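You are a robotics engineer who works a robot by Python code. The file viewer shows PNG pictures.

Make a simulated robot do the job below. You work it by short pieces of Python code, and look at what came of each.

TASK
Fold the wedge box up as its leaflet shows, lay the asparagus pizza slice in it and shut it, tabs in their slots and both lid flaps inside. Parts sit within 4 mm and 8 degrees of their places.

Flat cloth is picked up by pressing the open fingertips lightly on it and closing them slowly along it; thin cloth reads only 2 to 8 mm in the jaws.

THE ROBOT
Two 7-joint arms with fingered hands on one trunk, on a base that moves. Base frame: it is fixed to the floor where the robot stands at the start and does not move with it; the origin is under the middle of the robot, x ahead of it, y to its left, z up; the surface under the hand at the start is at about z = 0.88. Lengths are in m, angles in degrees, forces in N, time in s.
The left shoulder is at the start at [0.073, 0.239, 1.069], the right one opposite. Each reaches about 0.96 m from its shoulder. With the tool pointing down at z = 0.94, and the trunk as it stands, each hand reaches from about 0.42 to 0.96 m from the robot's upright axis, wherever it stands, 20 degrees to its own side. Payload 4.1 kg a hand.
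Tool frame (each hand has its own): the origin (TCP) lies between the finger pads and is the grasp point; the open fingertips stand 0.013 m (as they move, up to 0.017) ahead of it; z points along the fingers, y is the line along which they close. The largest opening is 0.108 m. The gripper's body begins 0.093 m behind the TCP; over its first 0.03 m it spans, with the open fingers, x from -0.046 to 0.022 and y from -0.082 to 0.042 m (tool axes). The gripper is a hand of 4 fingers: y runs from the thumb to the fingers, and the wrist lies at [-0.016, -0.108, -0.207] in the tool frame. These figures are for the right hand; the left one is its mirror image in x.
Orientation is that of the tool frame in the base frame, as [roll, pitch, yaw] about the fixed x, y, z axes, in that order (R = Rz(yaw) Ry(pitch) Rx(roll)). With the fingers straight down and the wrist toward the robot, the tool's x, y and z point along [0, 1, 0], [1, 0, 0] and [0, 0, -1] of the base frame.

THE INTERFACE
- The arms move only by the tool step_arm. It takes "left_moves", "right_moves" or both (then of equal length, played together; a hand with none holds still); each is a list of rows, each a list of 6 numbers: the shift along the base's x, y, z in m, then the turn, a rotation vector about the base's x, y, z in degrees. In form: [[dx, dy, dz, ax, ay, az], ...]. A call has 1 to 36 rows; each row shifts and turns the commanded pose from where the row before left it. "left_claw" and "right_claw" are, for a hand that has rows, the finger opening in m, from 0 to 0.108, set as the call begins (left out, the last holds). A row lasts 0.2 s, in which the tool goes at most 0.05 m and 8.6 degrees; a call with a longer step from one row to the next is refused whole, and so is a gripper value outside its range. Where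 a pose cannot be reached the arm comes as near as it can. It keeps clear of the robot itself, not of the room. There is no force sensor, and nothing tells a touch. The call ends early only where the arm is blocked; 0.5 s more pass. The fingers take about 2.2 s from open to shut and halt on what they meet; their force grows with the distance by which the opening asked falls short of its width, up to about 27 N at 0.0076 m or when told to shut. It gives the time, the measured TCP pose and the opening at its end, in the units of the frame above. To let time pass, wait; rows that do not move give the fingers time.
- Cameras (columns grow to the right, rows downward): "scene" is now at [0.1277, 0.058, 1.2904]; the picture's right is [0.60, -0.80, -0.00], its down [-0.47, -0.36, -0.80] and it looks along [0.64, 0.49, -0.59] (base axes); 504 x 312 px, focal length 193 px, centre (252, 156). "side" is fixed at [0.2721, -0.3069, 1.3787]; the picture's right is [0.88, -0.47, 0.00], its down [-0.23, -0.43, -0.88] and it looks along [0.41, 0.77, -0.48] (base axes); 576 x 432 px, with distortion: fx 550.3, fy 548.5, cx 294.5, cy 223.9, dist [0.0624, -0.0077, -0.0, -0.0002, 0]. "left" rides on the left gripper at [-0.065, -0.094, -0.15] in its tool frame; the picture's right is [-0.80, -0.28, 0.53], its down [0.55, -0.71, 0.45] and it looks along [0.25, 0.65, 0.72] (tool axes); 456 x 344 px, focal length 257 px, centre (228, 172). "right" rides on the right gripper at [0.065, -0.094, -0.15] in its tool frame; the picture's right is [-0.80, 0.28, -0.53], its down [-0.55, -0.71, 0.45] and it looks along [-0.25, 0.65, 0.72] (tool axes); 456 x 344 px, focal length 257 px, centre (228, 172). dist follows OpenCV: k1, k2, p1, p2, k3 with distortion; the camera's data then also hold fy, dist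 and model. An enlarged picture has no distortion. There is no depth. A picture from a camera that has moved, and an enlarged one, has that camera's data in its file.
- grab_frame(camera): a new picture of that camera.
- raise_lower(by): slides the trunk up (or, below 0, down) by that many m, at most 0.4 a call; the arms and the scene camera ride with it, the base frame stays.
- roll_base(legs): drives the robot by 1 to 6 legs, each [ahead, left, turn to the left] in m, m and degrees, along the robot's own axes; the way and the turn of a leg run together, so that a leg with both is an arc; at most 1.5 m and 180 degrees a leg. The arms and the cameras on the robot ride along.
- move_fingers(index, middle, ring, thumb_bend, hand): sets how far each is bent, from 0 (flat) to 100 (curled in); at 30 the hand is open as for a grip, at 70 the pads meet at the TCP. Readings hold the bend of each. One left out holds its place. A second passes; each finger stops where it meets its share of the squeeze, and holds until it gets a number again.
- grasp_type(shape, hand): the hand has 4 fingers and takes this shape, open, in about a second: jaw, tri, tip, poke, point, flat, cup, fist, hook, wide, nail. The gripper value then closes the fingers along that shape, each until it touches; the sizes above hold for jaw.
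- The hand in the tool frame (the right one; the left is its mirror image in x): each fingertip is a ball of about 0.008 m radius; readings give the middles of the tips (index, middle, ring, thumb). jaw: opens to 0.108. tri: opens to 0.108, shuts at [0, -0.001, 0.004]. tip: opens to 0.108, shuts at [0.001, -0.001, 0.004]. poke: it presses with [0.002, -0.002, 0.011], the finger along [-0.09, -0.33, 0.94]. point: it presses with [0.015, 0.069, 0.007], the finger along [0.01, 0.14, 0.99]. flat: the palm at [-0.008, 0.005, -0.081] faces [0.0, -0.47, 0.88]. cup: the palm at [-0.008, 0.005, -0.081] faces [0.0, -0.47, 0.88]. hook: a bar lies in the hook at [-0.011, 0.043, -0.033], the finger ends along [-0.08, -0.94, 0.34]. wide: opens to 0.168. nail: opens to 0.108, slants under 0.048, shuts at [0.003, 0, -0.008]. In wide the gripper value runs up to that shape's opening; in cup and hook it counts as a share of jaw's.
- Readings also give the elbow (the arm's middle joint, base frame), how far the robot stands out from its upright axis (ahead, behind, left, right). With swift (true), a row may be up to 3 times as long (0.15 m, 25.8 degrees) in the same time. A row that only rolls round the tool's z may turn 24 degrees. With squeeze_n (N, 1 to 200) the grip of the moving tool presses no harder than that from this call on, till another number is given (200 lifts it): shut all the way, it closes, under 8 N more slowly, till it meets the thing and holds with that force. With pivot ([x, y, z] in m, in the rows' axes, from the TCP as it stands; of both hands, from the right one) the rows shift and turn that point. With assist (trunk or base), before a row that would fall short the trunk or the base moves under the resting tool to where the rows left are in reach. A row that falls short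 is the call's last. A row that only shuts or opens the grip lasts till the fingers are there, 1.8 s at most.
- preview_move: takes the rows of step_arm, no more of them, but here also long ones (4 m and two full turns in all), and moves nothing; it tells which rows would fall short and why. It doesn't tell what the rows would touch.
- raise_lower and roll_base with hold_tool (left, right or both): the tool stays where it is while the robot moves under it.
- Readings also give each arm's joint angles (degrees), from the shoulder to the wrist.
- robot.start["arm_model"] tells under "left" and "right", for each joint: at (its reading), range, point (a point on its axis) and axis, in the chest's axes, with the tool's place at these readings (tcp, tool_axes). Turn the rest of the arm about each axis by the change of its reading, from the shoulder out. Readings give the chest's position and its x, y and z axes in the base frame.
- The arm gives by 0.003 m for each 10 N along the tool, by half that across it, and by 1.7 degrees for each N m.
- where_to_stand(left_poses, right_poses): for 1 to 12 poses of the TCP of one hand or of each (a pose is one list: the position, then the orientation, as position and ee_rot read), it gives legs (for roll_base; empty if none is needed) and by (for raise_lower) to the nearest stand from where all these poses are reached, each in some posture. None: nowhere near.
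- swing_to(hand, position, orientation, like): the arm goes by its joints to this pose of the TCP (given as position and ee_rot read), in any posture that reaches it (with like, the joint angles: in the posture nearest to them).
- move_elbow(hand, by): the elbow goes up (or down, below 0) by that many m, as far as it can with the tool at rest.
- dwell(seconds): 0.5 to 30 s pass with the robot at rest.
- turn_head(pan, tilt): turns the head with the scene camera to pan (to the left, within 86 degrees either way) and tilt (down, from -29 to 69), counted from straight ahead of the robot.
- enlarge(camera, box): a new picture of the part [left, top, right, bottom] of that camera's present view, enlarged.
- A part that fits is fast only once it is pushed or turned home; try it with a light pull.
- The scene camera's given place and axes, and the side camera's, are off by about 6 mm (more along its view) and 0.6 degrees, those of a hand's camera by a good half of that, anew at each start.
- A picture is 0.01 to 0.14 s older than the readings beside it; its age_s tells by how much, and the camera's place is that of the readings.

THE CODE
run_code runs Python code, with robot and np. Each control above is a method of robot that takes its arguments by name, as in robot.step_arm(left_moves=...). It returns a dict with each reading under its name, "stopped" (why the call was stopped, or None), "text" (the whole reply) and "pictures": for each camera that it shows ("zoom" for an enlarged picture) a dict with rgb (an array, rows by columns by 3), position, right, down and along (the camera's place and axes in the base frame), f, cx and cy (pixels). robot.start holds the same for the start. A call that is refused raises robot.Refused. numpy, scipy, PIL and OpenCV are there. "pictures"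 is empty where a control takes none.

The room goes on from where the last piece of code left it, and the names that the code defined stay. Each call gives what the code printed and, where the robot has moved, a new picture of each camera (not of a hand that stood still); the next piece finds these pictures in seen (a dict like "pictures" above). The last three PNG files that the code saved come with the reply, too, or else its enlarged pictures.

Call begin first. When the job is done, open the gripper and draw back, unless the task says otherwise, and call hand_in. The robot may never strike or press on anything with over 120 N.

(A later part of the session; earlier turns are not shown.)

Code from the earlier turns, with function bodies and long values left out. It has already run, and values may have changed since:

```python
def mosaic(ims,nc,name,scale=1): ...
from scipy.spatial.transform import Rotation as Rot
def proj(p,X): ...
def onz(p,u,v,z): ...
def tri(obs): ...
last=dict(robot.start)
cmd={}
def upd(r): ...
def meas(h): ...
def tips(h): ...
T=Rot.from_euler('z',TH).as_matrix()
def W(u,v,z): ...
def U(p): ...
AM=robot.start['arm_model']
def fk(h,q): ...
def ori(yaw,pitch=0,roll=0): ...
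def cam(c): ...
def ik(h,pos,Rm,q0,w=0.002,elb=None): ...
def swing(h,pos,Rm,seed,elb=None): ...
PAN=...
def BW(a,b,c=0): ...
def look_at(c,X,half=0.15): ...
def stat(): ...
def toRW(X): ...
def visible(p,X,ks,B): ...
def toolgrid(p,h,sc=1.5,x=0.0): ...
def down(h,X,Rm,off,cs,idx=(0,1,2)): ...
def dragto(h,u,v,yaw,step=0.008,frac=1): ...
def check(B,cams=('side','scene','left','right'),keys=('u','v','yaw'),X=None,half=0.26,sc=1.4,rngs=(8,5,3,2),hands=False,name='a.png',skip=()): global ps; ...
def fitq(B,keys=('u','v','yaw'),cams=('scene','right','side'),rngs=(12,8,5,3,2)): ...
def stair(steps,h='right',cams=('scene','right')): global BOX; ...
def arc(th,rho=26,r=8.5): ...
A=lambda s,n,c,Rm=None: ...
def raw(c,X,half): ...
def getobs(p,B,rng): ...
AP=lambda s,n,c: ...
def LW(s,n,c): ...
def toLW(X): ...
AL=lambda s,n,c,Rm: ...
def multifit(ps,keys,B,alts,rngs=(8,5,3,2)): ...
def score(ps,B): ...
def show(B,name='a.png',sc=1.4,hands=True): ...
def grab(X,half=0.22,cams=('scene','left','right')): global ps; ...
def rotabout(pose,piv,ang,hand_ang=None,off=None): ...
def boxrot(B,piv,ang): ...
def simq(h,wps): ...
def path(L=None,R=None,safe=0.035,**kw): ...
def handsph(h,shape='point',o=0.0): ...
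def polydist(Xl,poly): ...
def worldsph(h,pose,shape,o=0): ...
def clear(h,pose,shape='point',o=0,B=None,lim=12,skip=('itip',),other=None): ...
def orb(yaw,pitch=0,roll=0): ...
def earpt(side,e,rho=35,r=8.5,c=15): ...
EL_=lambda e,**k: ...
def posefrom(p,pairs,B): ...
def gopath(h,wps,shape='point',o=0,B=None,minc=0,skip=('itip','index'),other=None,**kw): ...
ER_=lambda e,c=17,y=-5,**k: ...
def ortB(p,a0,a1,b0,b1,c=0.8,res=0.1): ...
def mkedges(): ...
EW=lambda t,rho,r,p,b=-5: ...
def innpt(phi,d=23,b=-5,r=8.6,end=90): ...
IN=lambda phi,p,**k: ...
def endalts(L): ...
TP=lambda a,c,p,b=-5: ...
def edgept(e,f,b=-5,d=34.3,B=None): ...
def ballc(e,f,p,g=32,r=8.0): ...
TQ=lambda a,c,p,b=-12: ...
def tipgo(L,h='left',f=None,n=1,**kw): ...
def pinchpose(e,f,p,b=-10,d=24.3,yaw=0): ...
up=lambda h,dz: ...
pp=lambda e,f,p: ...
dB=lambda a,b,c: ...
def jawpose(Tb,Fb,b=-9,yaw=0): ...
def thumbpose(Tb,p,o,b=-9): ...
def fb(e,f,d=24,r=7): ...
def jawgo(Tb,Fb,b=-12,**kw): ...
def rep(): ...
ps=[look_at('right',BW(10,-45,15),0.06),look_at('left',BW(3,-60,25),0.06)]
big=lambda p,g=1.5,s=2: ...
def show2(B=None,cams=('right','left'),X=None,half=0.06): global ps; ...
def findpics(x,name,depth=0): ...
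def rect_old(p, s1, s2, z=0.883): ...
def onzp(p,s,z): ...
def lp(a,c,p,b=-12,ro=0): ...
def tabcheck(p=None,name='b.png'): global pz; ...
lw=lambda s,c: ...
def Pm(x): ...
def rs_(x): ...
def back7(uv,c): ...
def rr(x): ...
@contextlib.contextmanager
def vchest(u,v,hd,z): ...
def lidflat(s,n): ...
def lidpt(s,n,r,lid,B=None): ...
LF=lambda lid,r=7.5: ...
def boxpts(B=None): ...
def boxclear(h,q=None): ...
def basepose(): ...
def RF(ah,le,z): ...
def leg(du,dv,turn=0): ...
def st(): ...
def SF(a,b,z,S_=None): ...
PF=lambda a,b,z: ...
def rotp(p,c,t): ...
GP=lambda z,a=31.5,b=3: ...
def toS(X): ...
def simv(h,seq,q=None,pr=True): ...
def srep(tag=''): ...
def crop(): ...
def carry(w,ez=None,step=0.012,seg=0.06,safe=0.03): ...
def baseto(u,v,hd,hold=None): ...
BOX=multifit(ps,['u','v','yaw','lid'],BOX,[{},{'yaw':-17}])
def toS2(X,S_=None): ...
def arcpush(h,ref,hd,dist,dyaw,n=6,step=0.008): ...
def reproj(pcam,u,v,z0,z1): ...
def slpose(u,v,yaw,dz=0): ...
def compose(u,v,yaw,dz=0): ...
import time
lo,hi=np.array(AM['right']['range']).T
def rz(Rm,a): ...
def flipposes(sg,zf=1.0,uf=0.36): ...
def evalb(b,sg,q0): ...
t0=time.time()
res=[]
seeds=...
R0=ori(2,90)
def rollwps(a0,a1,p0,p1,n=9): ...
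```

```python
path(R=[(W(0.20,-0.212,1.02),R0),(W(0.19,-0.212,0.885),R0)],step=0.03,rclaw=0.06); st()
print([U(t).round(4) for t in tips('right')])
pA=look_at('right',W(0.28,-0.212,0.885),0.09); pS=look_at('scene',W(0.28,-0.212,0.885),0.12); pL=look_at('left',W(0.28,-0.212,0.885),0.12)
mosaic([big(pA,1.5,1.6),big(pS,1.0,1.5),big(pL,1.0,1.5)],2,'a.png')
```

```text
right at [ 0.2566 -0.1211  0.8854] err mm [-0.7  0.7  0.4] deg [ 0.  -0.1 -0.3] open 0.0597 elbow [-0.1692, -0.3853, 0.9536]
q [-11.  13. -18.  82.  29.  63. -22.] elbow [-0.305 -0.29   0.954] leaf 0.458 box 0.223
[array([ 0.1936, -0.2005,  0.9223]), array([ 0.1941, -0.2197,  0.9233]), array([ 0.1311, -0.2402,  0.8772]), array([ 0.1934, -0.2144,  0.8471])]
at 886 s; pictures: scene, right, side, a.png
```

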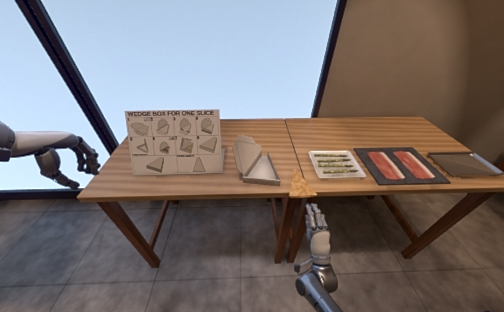

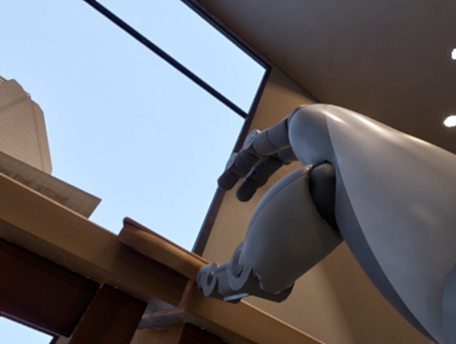

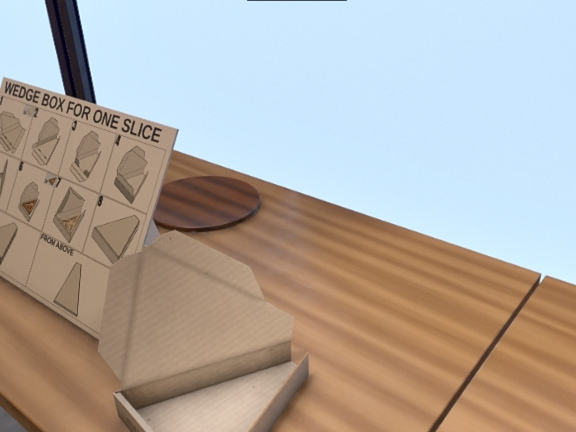

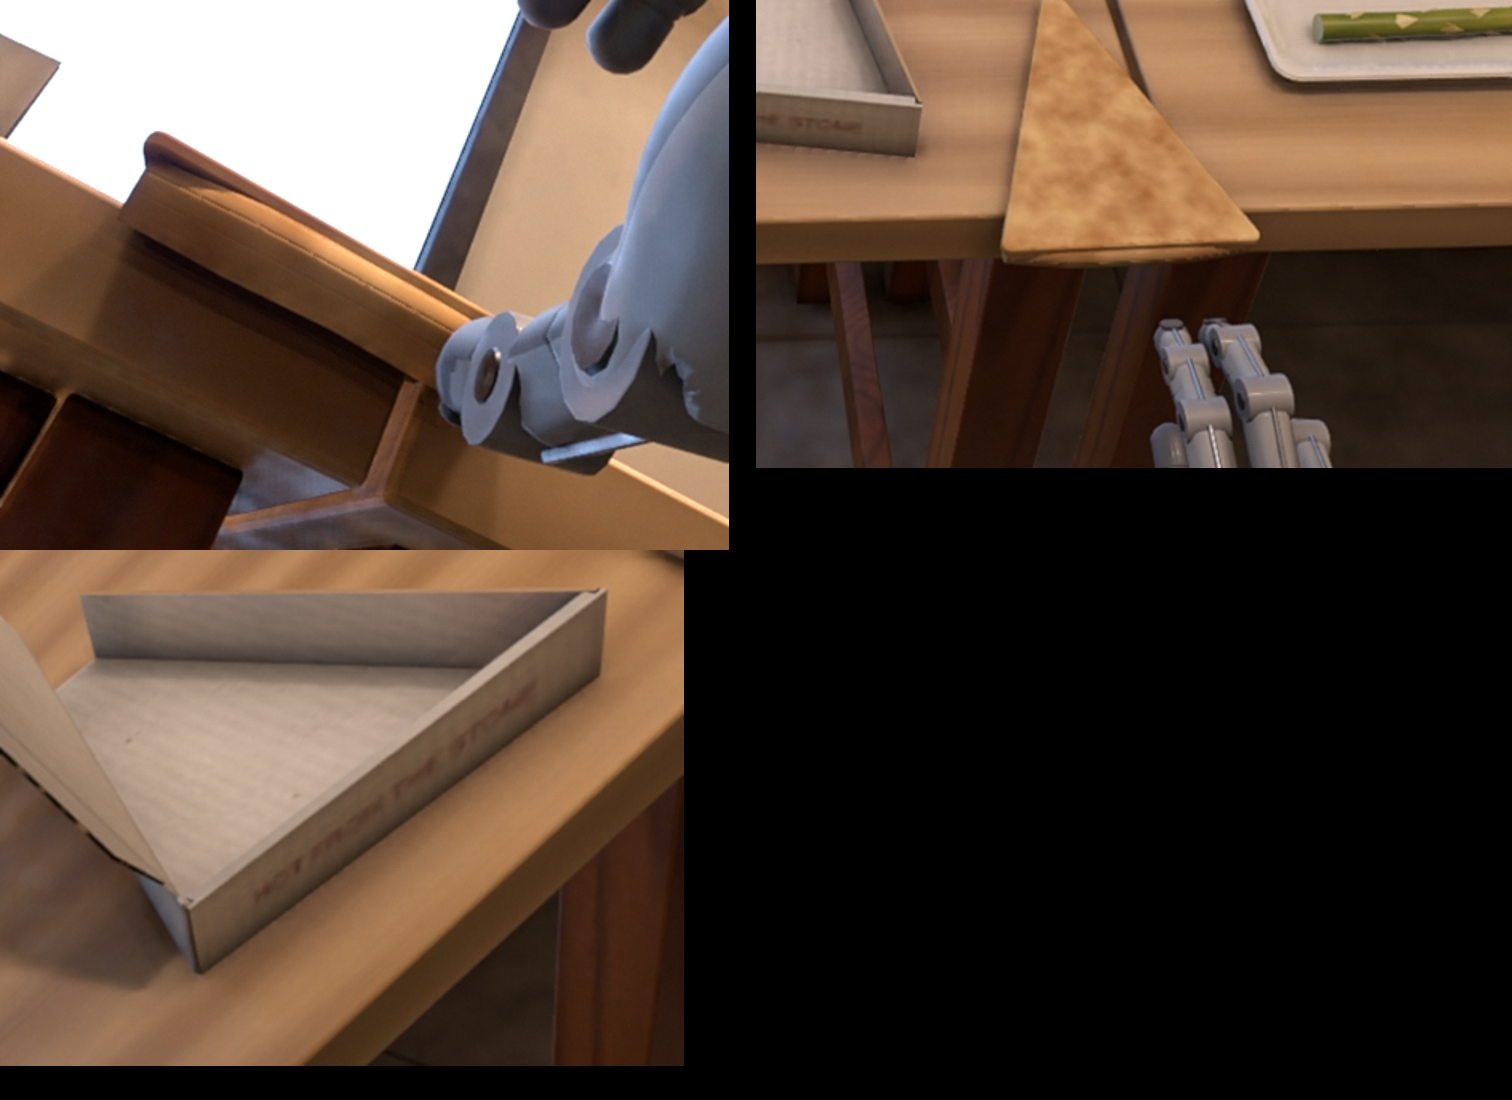

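```python
def onu(p,x,y,u):
    a=np.array(p['position']); d=np.array(p['along'])+np.array(p['right'])*(x-p['cx'])/p['f']+np.array(p['down'])*(y-p['cy'])/p['f']
    a=U(a); d=T.T@d; return a+d*(u-a[0])/d[0]
print('table top edge',[U(onz(pA,x/1.6,y/1.6,0.881)).round(4) for x,y in((0,138),(120,205),(620,463))])
print('scene edge',[U(onz(pS,(x-756)/1.5,y/1.5,0.881)).round(4) for x,y in((800,219),(990,215),(1400,203))])
for z in(0.890,0.894,0.898): print(z,'cornerA',U(onz(pA,153/1.6,133/1.6,z)).round(4),'cornerS',U(onz(pS,(1004-756)/1.5,243/1.5,z)).round(4),U(onz(pS,(1258-756)/1.5,236/1.5,z)).round(4))
path(R=[(W(0.225,-0.175,0.90),R0)],step=0.02)
pB=look_at('right',W(0.28,-0.2,0.885),0.07)
path(R=[(W(0.20,-0.13,0.97),R0)],step=0.02)
pC=look_at('right',W(0.28,-0.2,0.885),0.08)
mosaic([big(pB,1.5,2),big(pC,1.5,2)],2,'a.png')
```

```text
table top edge [array([ 0.3036, -0.1203,  0.881 ]), array([ 0.3063, -0.1532,  0.881 ]), array([ 0.3042, -0.3111,  0.881 ])]
scene edge [array([ 0.2947, -0.0592,  0.881 ]), array([ 0.2952, -0.149 ,  0.881 ]), array([ 0.2984, -0.3455,  0.881 ])]
0.89 cornerA [ 0.2781 -0.1503  0.89  ] cornerS [ 0.2717 -0.1503  0.89  ] [ 0.2733 -0.2682  0.89  ]
0.894 cornerA [ 0.2879 -0.1502  0.894 ] cornerS [ 0.2685 -0.1493  0.894 ] [ 0.2701 -0.2664  0.894 ]
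0.898 cornerA [ 0.2976 -0.1502  0.898 ] cornerS [ 0.2654 -0.1482  0.898 ] [ 0.267  -0.2646  0.898 ]
right at [ 0.2761 -0.0746  0.8993] err mm [ 0.9 -0.5 -0.7] deg [ 0.  -0.1 -0.3] open 0.0597 elbow [-0.1467, -0.3642, 0.9477]
right at [ 0.2348 -0.0437  0.9688] err mm [ 0.1 -1.4 -1.2] deg [ 0.  -0.  -0.2] open 0.0597 elbow [-0.1807, -0.3799, 0.9532]
at 889 s; pictures: scene, right, side, a.png
```

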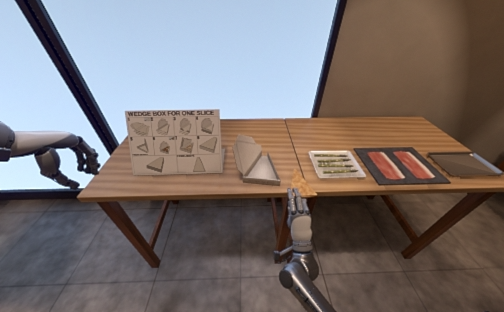

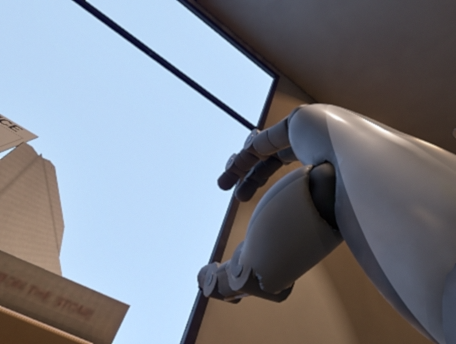

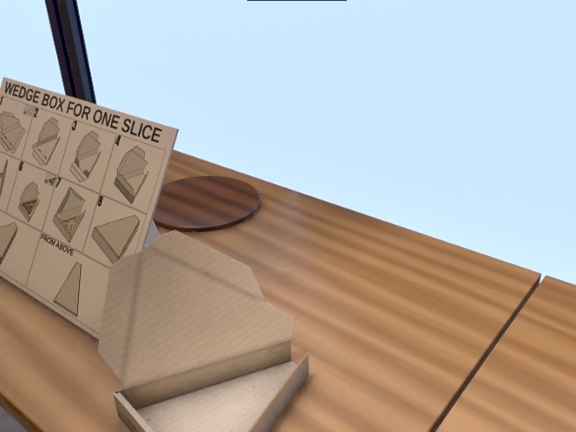

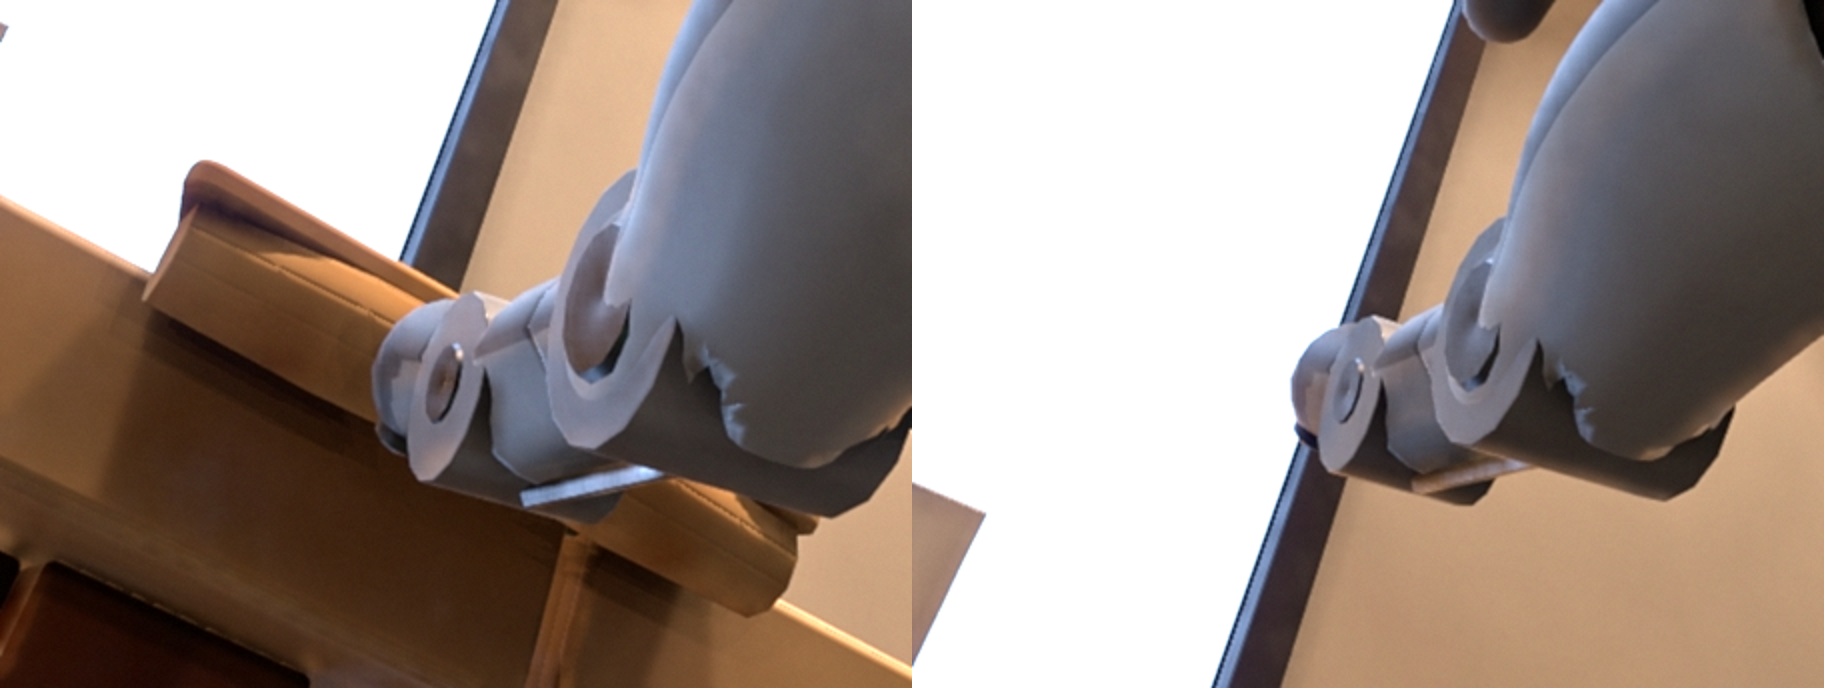

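```python
R0=ori(1,90)
path(R=[(W(0.21,-0.209,0.880),R0)],step=0.025,rclaw=0.044)
path(R=[(W(0.255,-0.209,0.880),R0),(W(0.2775,-0.209,0.880),R0)],step=0.007)
print([U(t).round(4) for t in tips('right')]); st()
pA=look_at('right',W(0.28,-0.2,0.885),0.06); pS=look_at('scene',W(0.28,-0.212,0.885),0.09)
mosaic([big(pA,1.5,2),big(pS,1.0,2)],2,'a.png')
```

```text
right at [ 0.2735 -0.1132  0.8795] err mm [-1.1 -1.9 -0.5] deg [-0.  -0.2  0.1] open 0.0447 elbow [-0.1363, -0.3945, 0.9589]
right at [ 0.3362 -0.086   0.8778] err mm [-0.6 -0.9 -2.2] deg [-0.  -0.2  0. ] open 0.0445 elbow [-0.0775, -0.3564, 0.9582]
[array([ 0.2806, -0.1999,  0.9083]), array([ 0.2803, -0.2179,  0.9068]), array([ 0.2177, -0.238 ,  0.8695]), array([ 0.2809, -0.2126,  0.8466])]
q [  2.  18. -24.  71.  41.  66. -27.] elbow [-0.21  -0.299  0.958] leaf 0.401 box 0.146
at 893 s; pictures: scene, right, side
```

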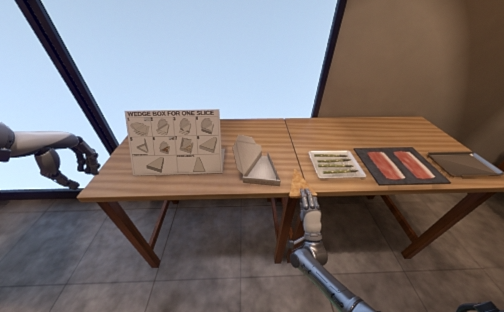

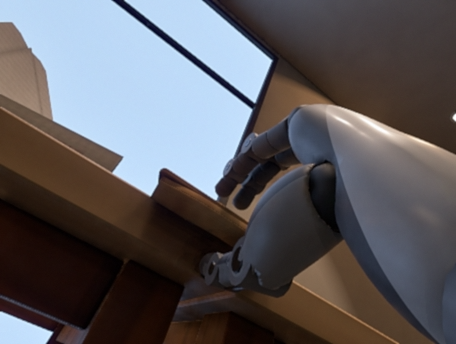

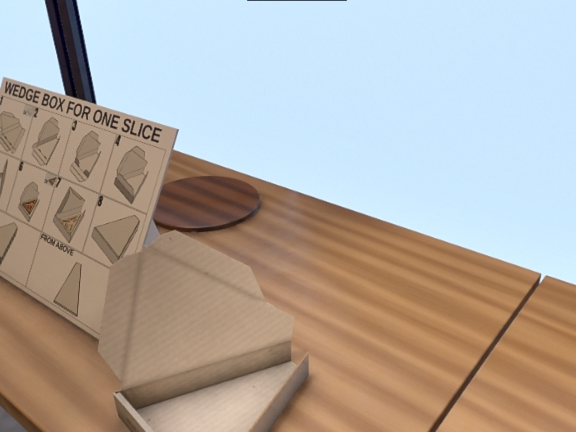

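```python
path(R=[(W(0.2795,-0.209,0.882),R0)],step=0.004,rclaw=0.029)
upd(robot.dwell(seconds=0.5))
print(last['right_opening'],[U(t).round(4) for t in tips('right')])
pA=look_at('right',W(0.28,-0.2,0.885),0.055); pS=look_at('scene',W(0.28,-0.212,0.885),0.09)
mosaic([big(pA,1.6,1.8),big(pS,1.0,1.8)],2,'a.png')
```

```text
right at [ 0.34   -0.0843  0.8812] err mm [ 1.3  0.1 -0.8] deg [ 0.  -0.  -0.1] open 0.0354 elbow [-0.0766, -0.3594, 0.9578]
0.0286 [array([ 0.2846, -0.2005,  0.9025]), array([ 0.2826, -0.2186,  0.9028]), array([ 0.2202, -0.2383,  0.8728]), array([ 0.2828, -0.2108,  0.8585])]
at 894 s; pictures: scene, right, side, a.png
```

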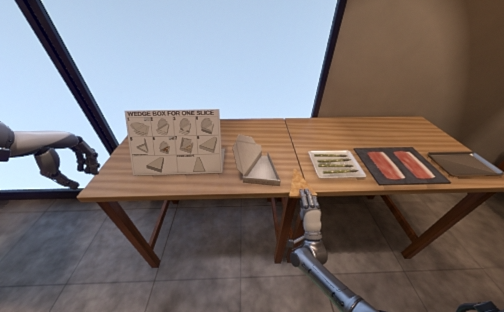

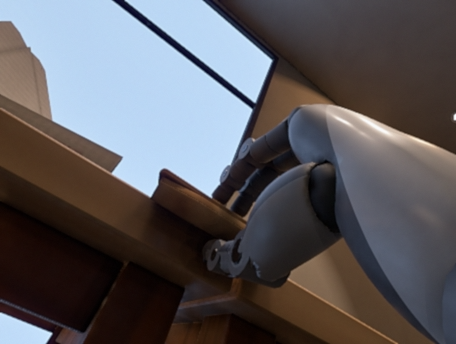

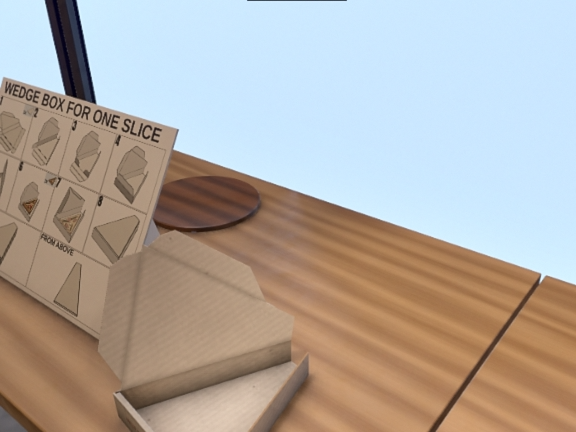

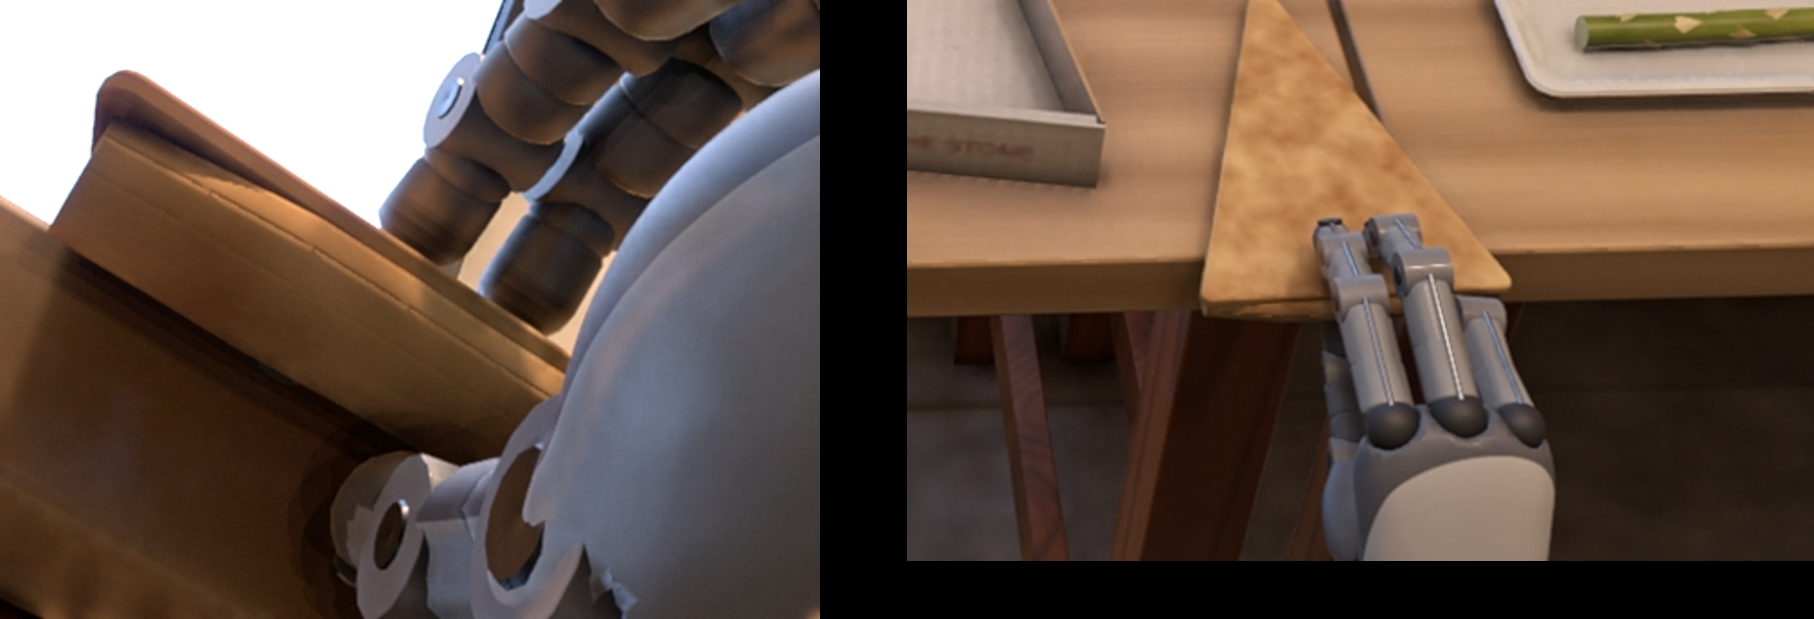

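```python
upd(robot.step_arm(right_moves=[[0,0,0,0,0,0]],right_claw=0.0,squeeze_n=20))
upd(robot.dwell(seconds=0.6))
print(last['right_opening'],[U(t).round(4) for t in tips('right')])
pA=look_at('right',W(0.28,-0.2,0.885),0.055); pS=look_at('scene',W(0.28,-0.212,0.885),0.09)
mosaic([big(pA,1.6,1.8),big(pS,1.0,1.8)],2,'a.png')
```

```text
0.0142 [array([ 0.283 , -0.2008,  0.8937]), array([ 0.2837, -0.2189,  0.8932]), array([ 0.2152, -0.2386,  0.8738]), array([ 0.2829, -0.2115,  0.8619])]
at 896 s; pictures: scene, right, side, a.png
```

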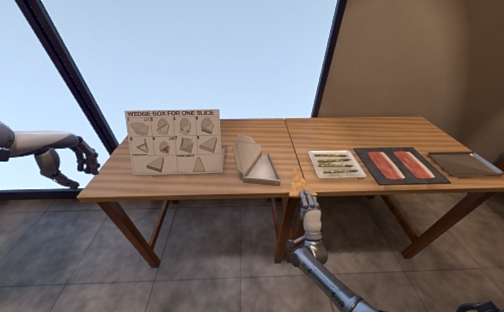

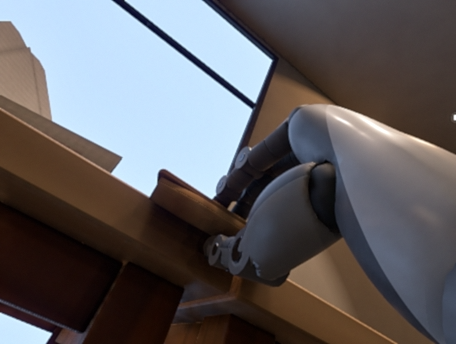

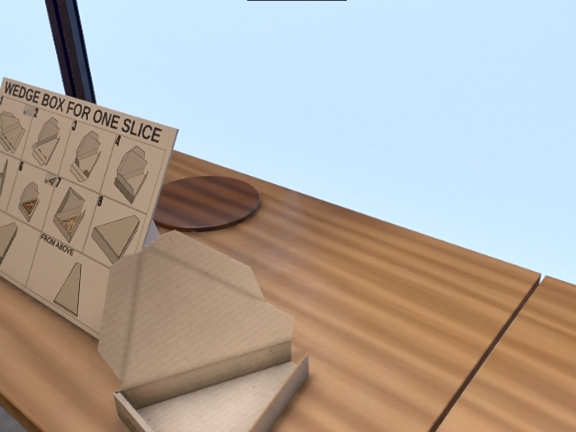

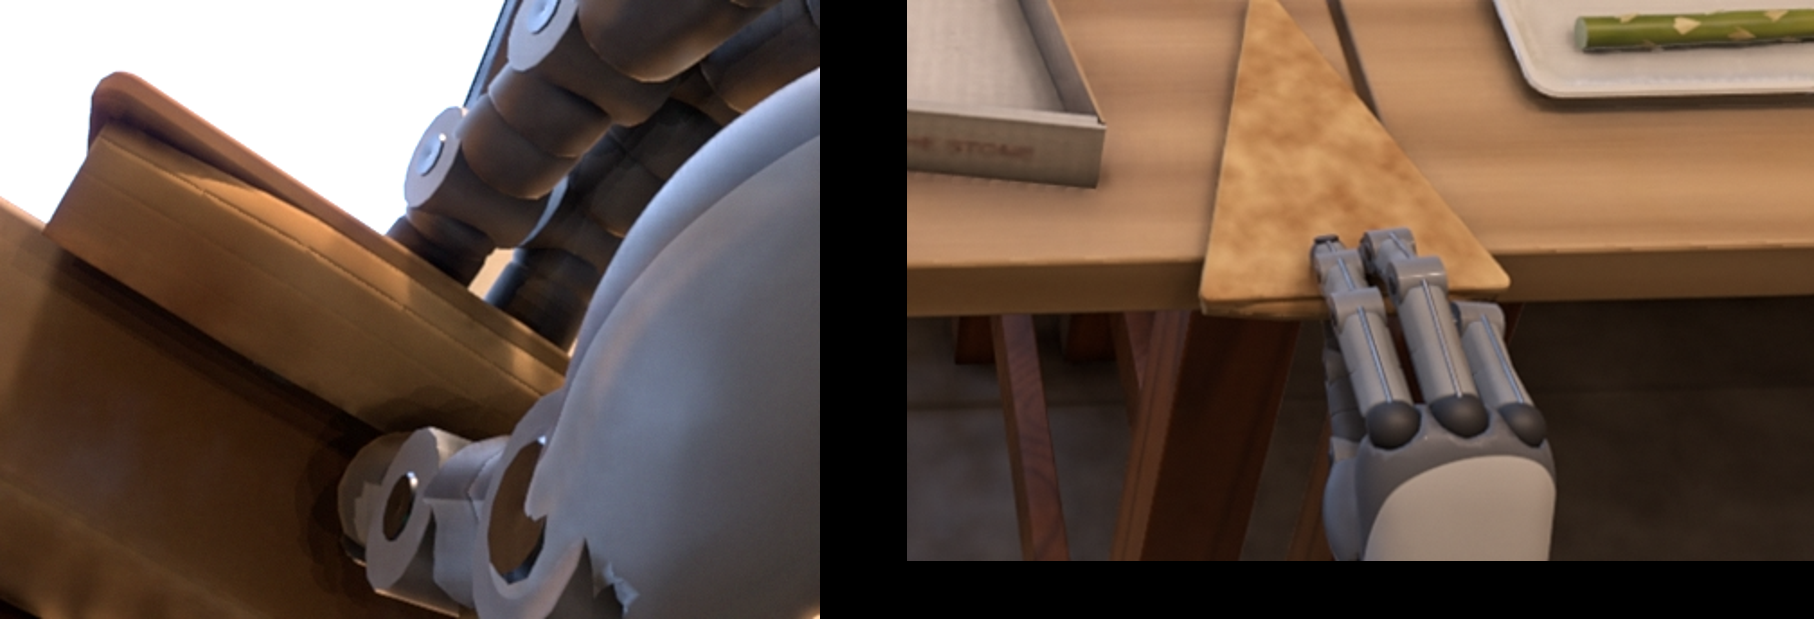

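```python
def crop(p,box=(130,140,280,290),g=1.7,s=4): 
    im=p['rgb'][box[1]:box[3],box[0]:box[2]]; return big({'rgb':im},g,s)
h0=cam('right')
path(R=[up('right',0.012)],step=0.004)
h1=cam('right'); pS=look_at('scene',W(0.34,-0.212,0.885),0.13); pD=look_at('side',W(0.43,-0.2,0.89),0.1)
print(last['right_opening'],[U(t).round(4) for t in tips('right')])
mosaic([crop(h0),crop(h1),big(pS,1,1.2)],3,'a.png')
```

```text
right at [ 0.339  -0.0847  0.8941] err mm [ 0.3 -0.3  0.1] deg [-0.1 -0.  -0. ] open 0.013 elbow [-0.0787, -0.3642, 0.9569]
0.013 [array([ 0.2841, -0.2008,  0.9054]), array([ 0.2826, -0.2198,  0.9063]), array([ 0.2092, -0.2379,  0.8902]), array([ 0.2833, -0.2107,  0.8746])]
at 897 s; pictures: scene, right, side, a.png
```

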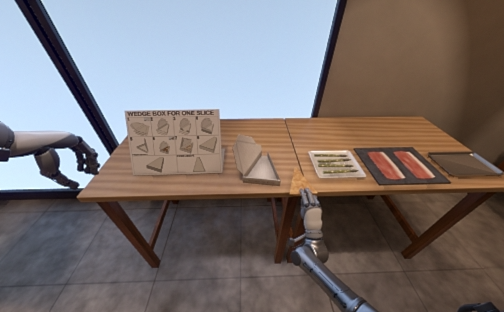

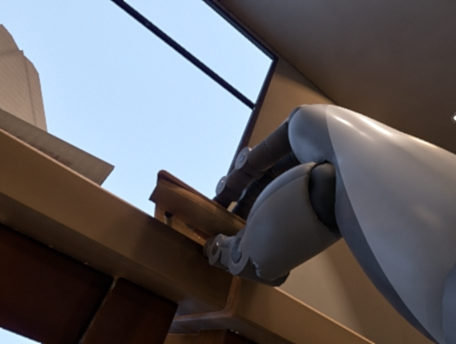

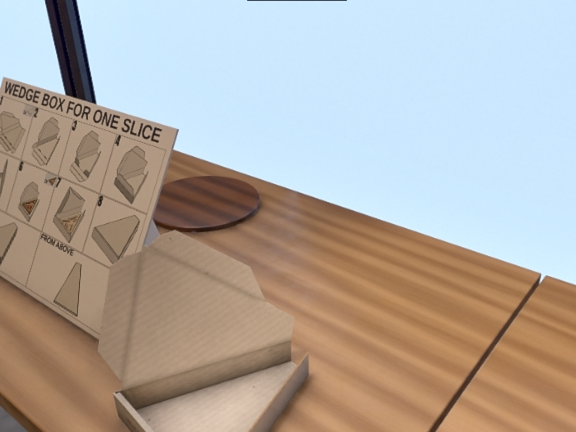

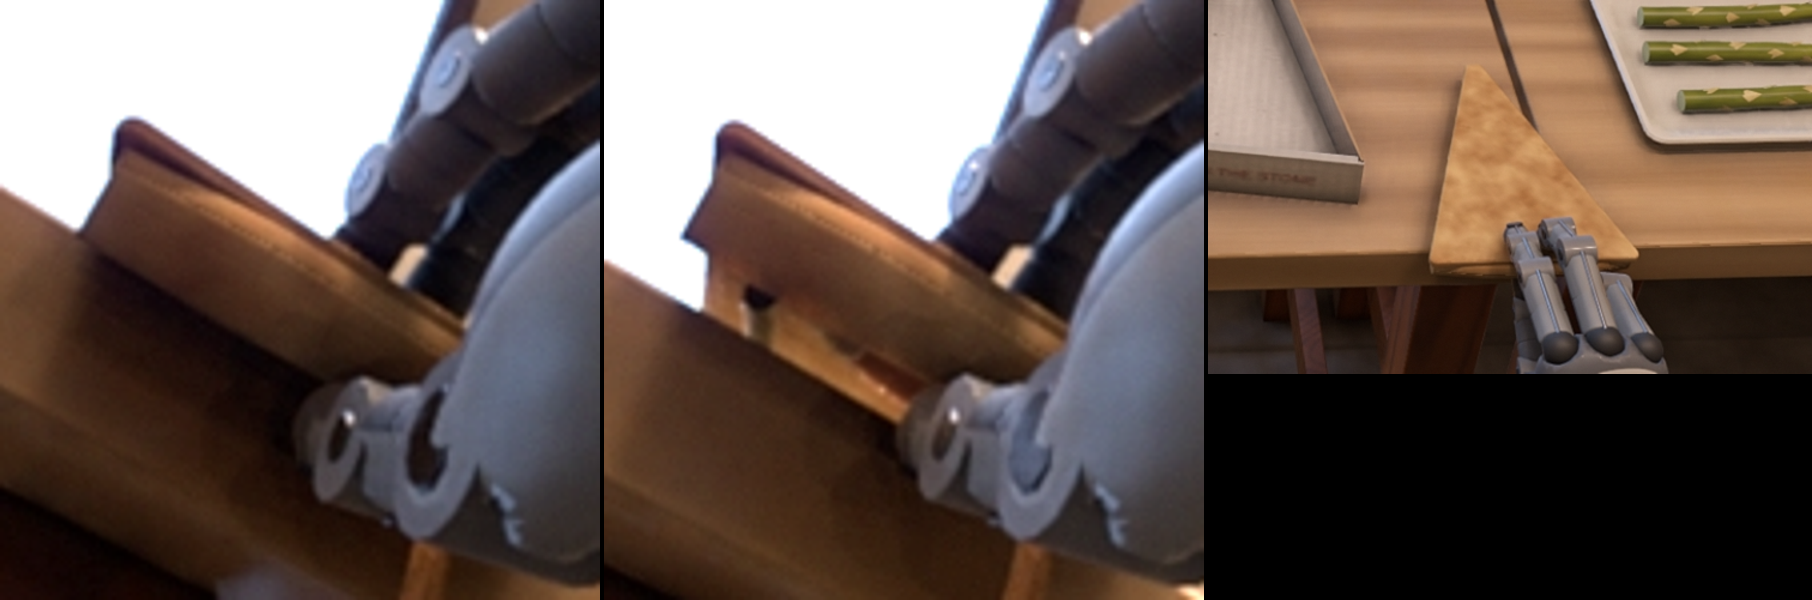

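```python
path(R=[up('right',0.02)],step=0.006)
h2=cam('right'); pS=look_at('scene',W(0.34,-0.212,0.90),0.13); pD=look_at('side',W(0.43,-0.2,0.90),0.1);  pL=look_at('left',W(0.36,-0.2,0.90),0.13)
print(last['right_opening'],[U(t).round(4) for t in tips('right')])
mosaic([crop(h2),big(pS,1,1.2),big(pL,1,1.3),big(pD,1,1)],2,'a.png')
for z in(0.890,0.905,0.922): print(z,(proj(pS,W(0.434,-0.206,z))*1.2).round(0))
```

```text
right at [ 0.3395 -0.086   0.9153] err mm [ 0.8 -1.6  1.3] deg [-0.1 -0.2 -0.1] open 0.0125 elbow [-0.0892, -0.3747, 0.9543]
0.0125 [array([ 0.2841, -0.2021,  0.9266]), array([ 0.2835, -0.2203,  0.9278]), array([ 0.2091, -0.2392,  0.9114]), array([ 0.2833, -0.2122,  0.8958])]
0.89 [259.  92.]
0.905 [262.  75.]
0.922 [266.  56.]
at 898 s; pictures: scene, right, side, a.png
```

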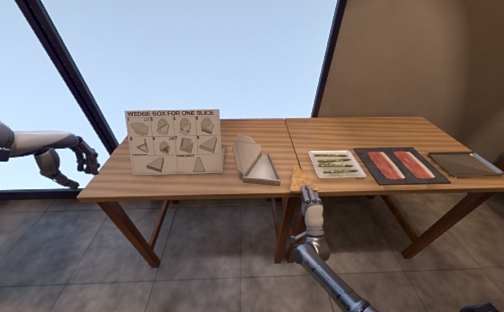

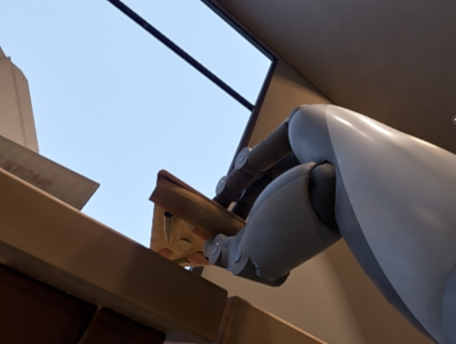

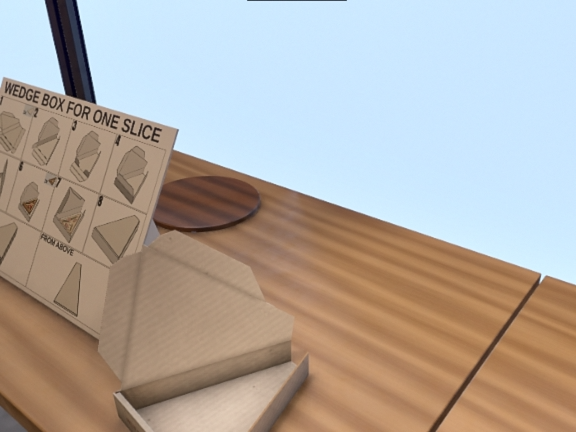

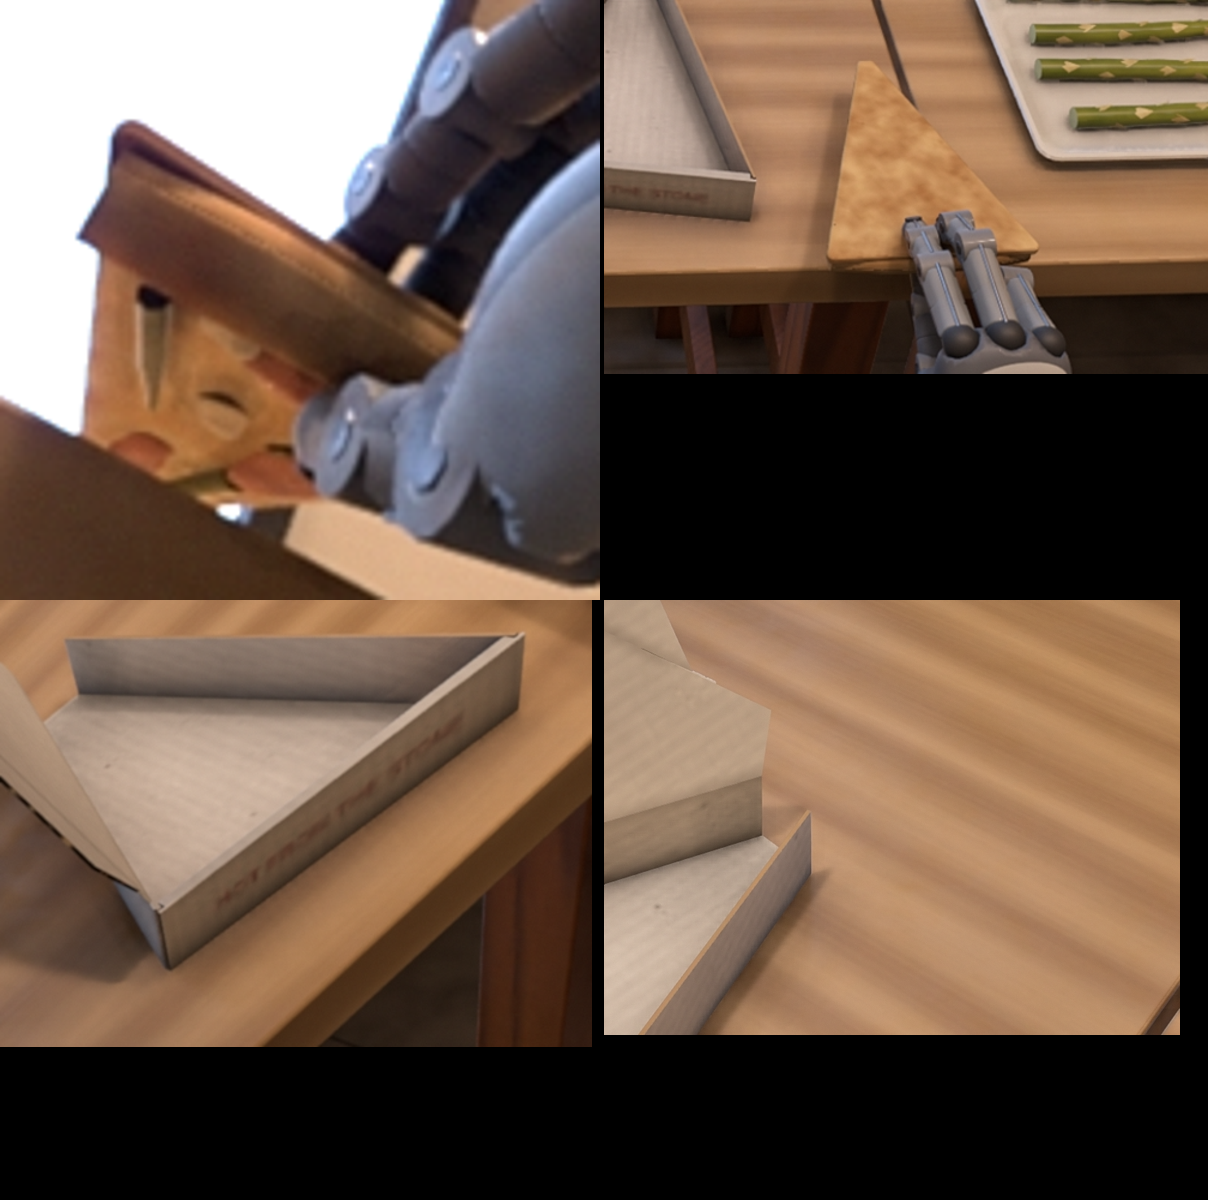

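```python
PF=W(0.345,-0.205,0.972)
path(R=[(W(0.2795,-0.209,0.945),R0),(W(0.305,-0.207,0.968),R0),(PF,R0)],step=0.012)
h3=cam('right'); print(last['right_opening'])
assert last['right_opening']>0.010
path(R=[(PF,rz(R0,-a)) for a in (60,120,180)],step=0.012,astep=6.5)
h4=cam('right'); print(last['right_opening'],[U(t).round(4) for t in tips('right')]); st()
pS=look_at('scene',W(0.40,-0.17,0.95),0.2)
mosaic([crop(h3,(100,130,290,330),1.5,3),crop(h4,(100,130,290,330),1.2,3),big(pS,1,1.4)],3,'a.png')
```

```text
right at [ 0.3973 -0.0553  0.9716] err mm [-0.2 -0.  -0.4] deg [ 0. -0. -0.] open 0.0124 elbow [-0.0507, -0.3513, 0.9618]
0.0124
right at [ 0.398  -0.0546  0.9713] err mm [ 0.5  0.7 -0.7] deg [-0.2  0.1  0.1] open 0.013 elbow [0.1276, -0.4512, 1.1346]
0.013 [array([ 0.3505, -0.2132,  0.9606]), array([ 0.3502, -0.195 ,  0.9595]), array([ 0.2742, -0.1787,  0.9754]), array([ 0.3494, -0.2032,  0.9908])]
q [ 26.  57. -59. 110.  -3. -61. -93.] elbow [-0.057 -0.465  1.135] leaf 0.353 box 0.083
at 908 s; pictures: scene, right, side
```

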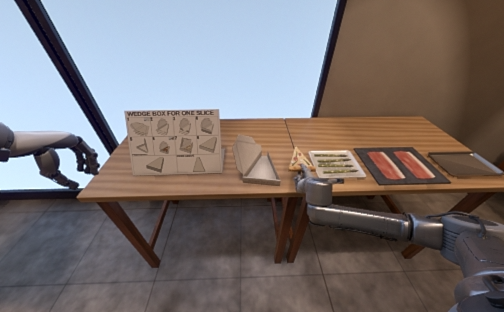

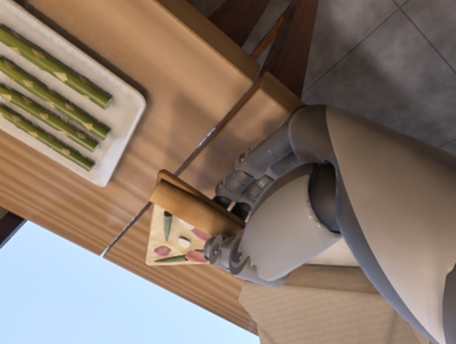

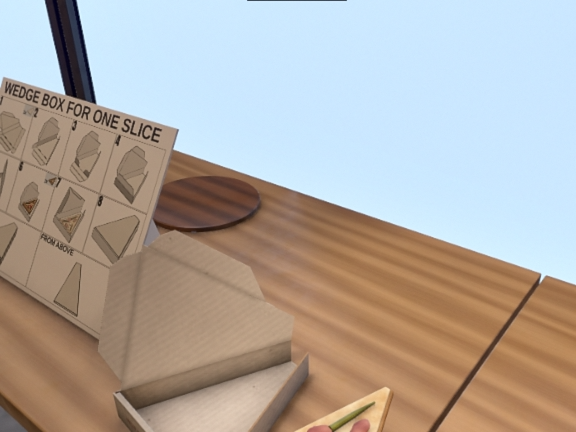

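```python
grab(BW(90,20,20),0.22,cams=('scene','side','left'))
BOX=multifit(ps,['u','v','yaw','lid'],BOX,[{}]); BP=boxpts()
pS=look_at('scene',W(0.42,-0.2,0.965),0.12); pD=look_at('side',W(0.49,-0.2,0.96),0.06); pR=look_at('right',W(0.40,-0.22,0.965),0.10)
mosaic([big(pS,1,1.5),big(pD,1,1.0),big(pR,1,1.5)],2,'a.png')
```

```text
{'u': 0.3426, 'v': -0.0334, 'yaw': -8.4, 'lid': -23.8} score 241.51
at 908 s; pictures: a.png
```

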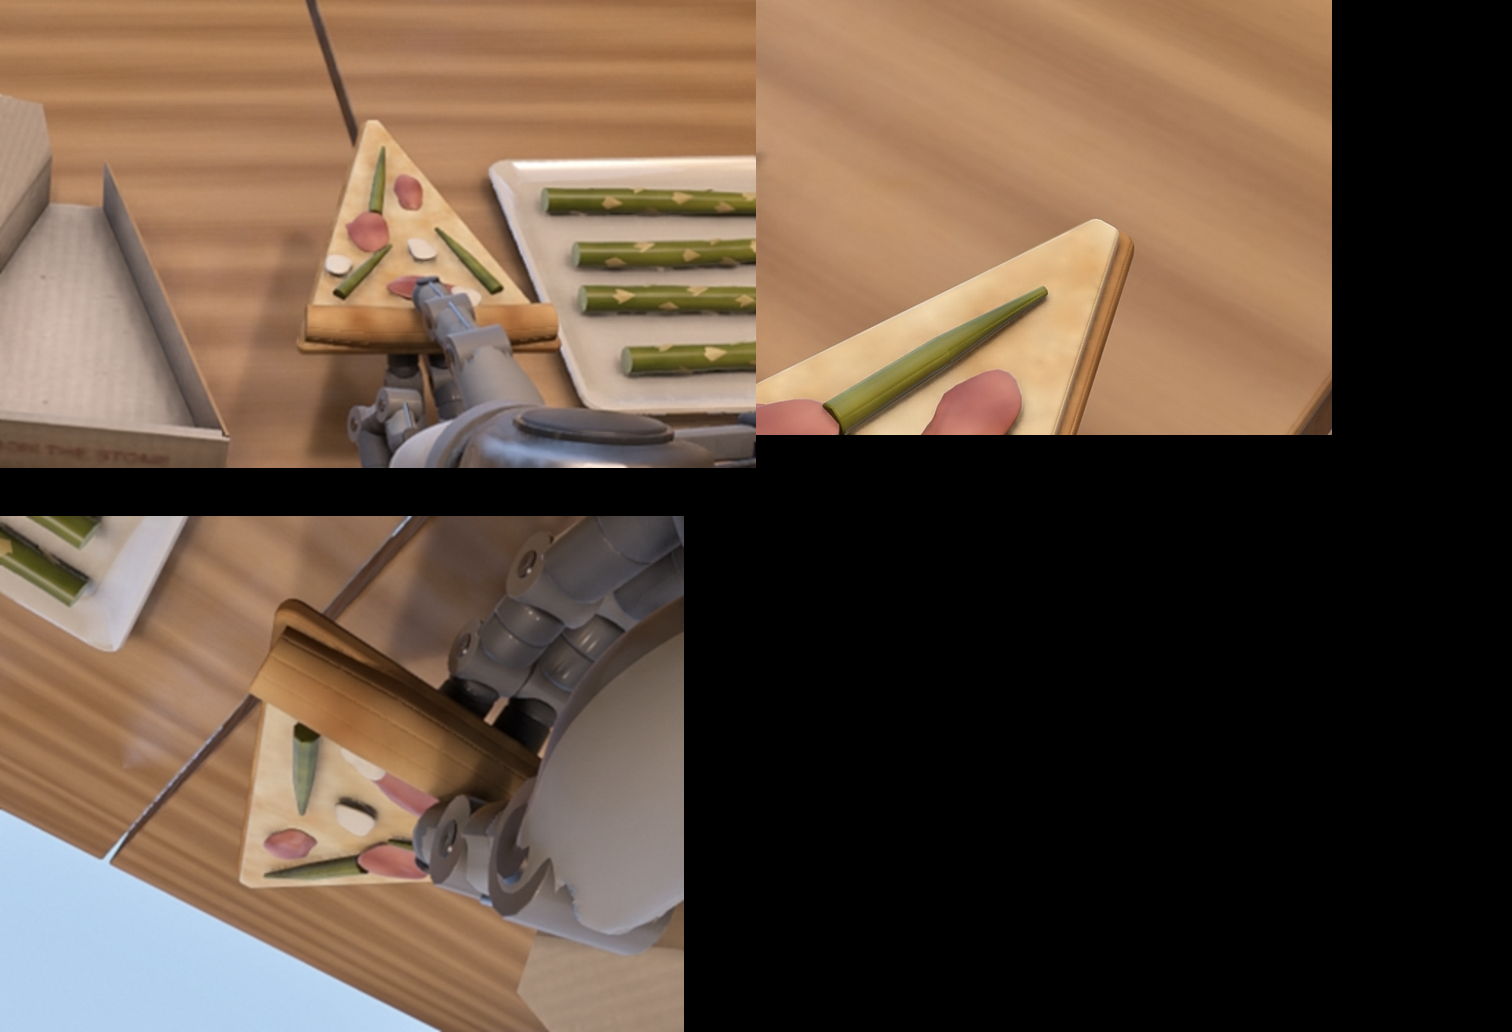

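```python
X,e=tri([(pS,373/1.5,121/1.5),(pD,1108-756,224),(pR,244/1.5,(885-516)/1.5)]); print('tip top',U(X).round(4),np.round(e,4)); TIP=X
X,e=tri([(pS,559/1.5,346/1.5),(pR,287/1.5,(605-516)/1.5)]); print('corner R',U(X).round(4),np.round(e,4)); CR=X
print('corner L',U(onz(pS,298/1.5,346/1.5,X[2])).round(4))
print(U(meas('right')[0]))
print({k:np.array(v[0] if isinstance(v,tuple) else v).shape for k,v in PAN.items()} if isinstance(PAN,dict) else type(PAN))
```

```text
tip top [ 0.4981 -0.2104  0.9768] [0.0005 0.0001 0.0006]
corner R [ 0.3375 -0.2648  0.9686] [0.0013 0.0013]
corner L [ 0.3415 -0.146   0.9686]
[ 0.3457 -0.2046  0.9713]
{'floor': (), 'wl': (), 'wr': (), 'el': (), 'er': (), 'lid': (), 'fs': (), 'fe': (), 'end': (), 'sp': (), 'inn': ()}
at 908 s; pictures: none, as the robot has not moved
```

```python
Hh=(cmd['right'][0].copy(),cmd['right'][1].copy())
Os=W(0.3395,-0.2054,0.9665)+(cmd['right'][0]-meas('right')[0]); Rsl=T@Rot.from_euler('ZY',[-1.8,-0.7],degrees=True).as_matrix()
def inhand(a,b,c,pitch,dyaw=0):
    Rt=T@Rot.from_euler('ZY',[BOX['yaw']+dyaw,pitch],degrees=True).as_matrix(); D=Rt@Rsl.T
    return (BW(a,b,c)+D@(Hh[0]-Os),D@Hh[1])
wps=[inhand(-15,-90,86,0),inhand(-22,0,86,3),inhand(-22,0,52,12.5)]
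simv('right',[(None,w,None) for w in wps+[inhand(-22.2,0,38.3,13.2)]])
for w in wps+[inhand(-22.2,0,38.3,13.2)]: print(clear('right',w,'jaw',0.013,skip=(),lim=25))
path(R=wps,step=0.015,astep=3); print(last['right_opening']); st()
pS=look_at('scene',BW(50,0,30),0.16); pL=look_at('left',BW(50,0,30),0.14); pR=look_at('right',BW(30,0,30),0.12); pD=look_at('side',BW(100,0,20),0.12)
mosaic([big(pS,1,1.5),big(pL,1,1.5),big(pR,1,1.5),big(pD,1,1.2)],2,'a.png')
```

```text
[-0.38  0.02 10.2   1.33] [ 0.32 -0.12  0.97] [ 31.  43. -62. 109.  -6. -79. -91.] err 0.0 leaf 0.283 box 0.068 elb [-0.03 -0.39  1.09] 
[-0.38  0.02 10.2   1.33] [ 0.33 -0.03  0.97] [ 37.  32. -64. 103.  -2. -86. -92.] err 0.0 leaf 0.217 box 0.079 elb [ 0.01 -0.31  1.07] 
[-0.38  0.02 10.2   1.33] [ 0.33 -0.03  0.94] [ 37.  31. -61. 100.   8. -85. -95.] err 0.0 leaf 0.211 box 0.078 elb [ 0.01 -0.3   1.07] 
[-0.38  0.02 10.2   1.33] [ 0.33 -0.03  0.92] [ 37.  31. -62.  99.   8. -83. -95.] err 0.0 leaf 0.208 box 0.076 elb [ 0.01 -0.3   1.07] 
{'end': ('mid', 25), 'sp': ('mid', 25)}
{}
{'el': ('rtip', 21), 'end': ('itip', 6), 'sp': ('itip', 6), 'inn': ('itip', 11), 'table': ('mid', 17)}
{'floor': ('itip', 22), 'el': ('rtip', 15), 'end': ('itip', 5), 'sp': ('itip', 8), 'inn': ('itip', 10), 'table': ('mid', 4)}
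right at [0.3149 0.1003 0.9371] err mm [ 0.8  1.1 -0.4] deg [-0.   0.3  0.2] open 0.013 elbow [0.1278, -0.2796, 1.075]
0.013
q [ 38.  32. -62. 102.   8. -85. -95.] elbow [ 0.009 -0.307  1.075] leaf 0.215 box 0.08
at 913 s; pictures: scene, right, side, a.png
```

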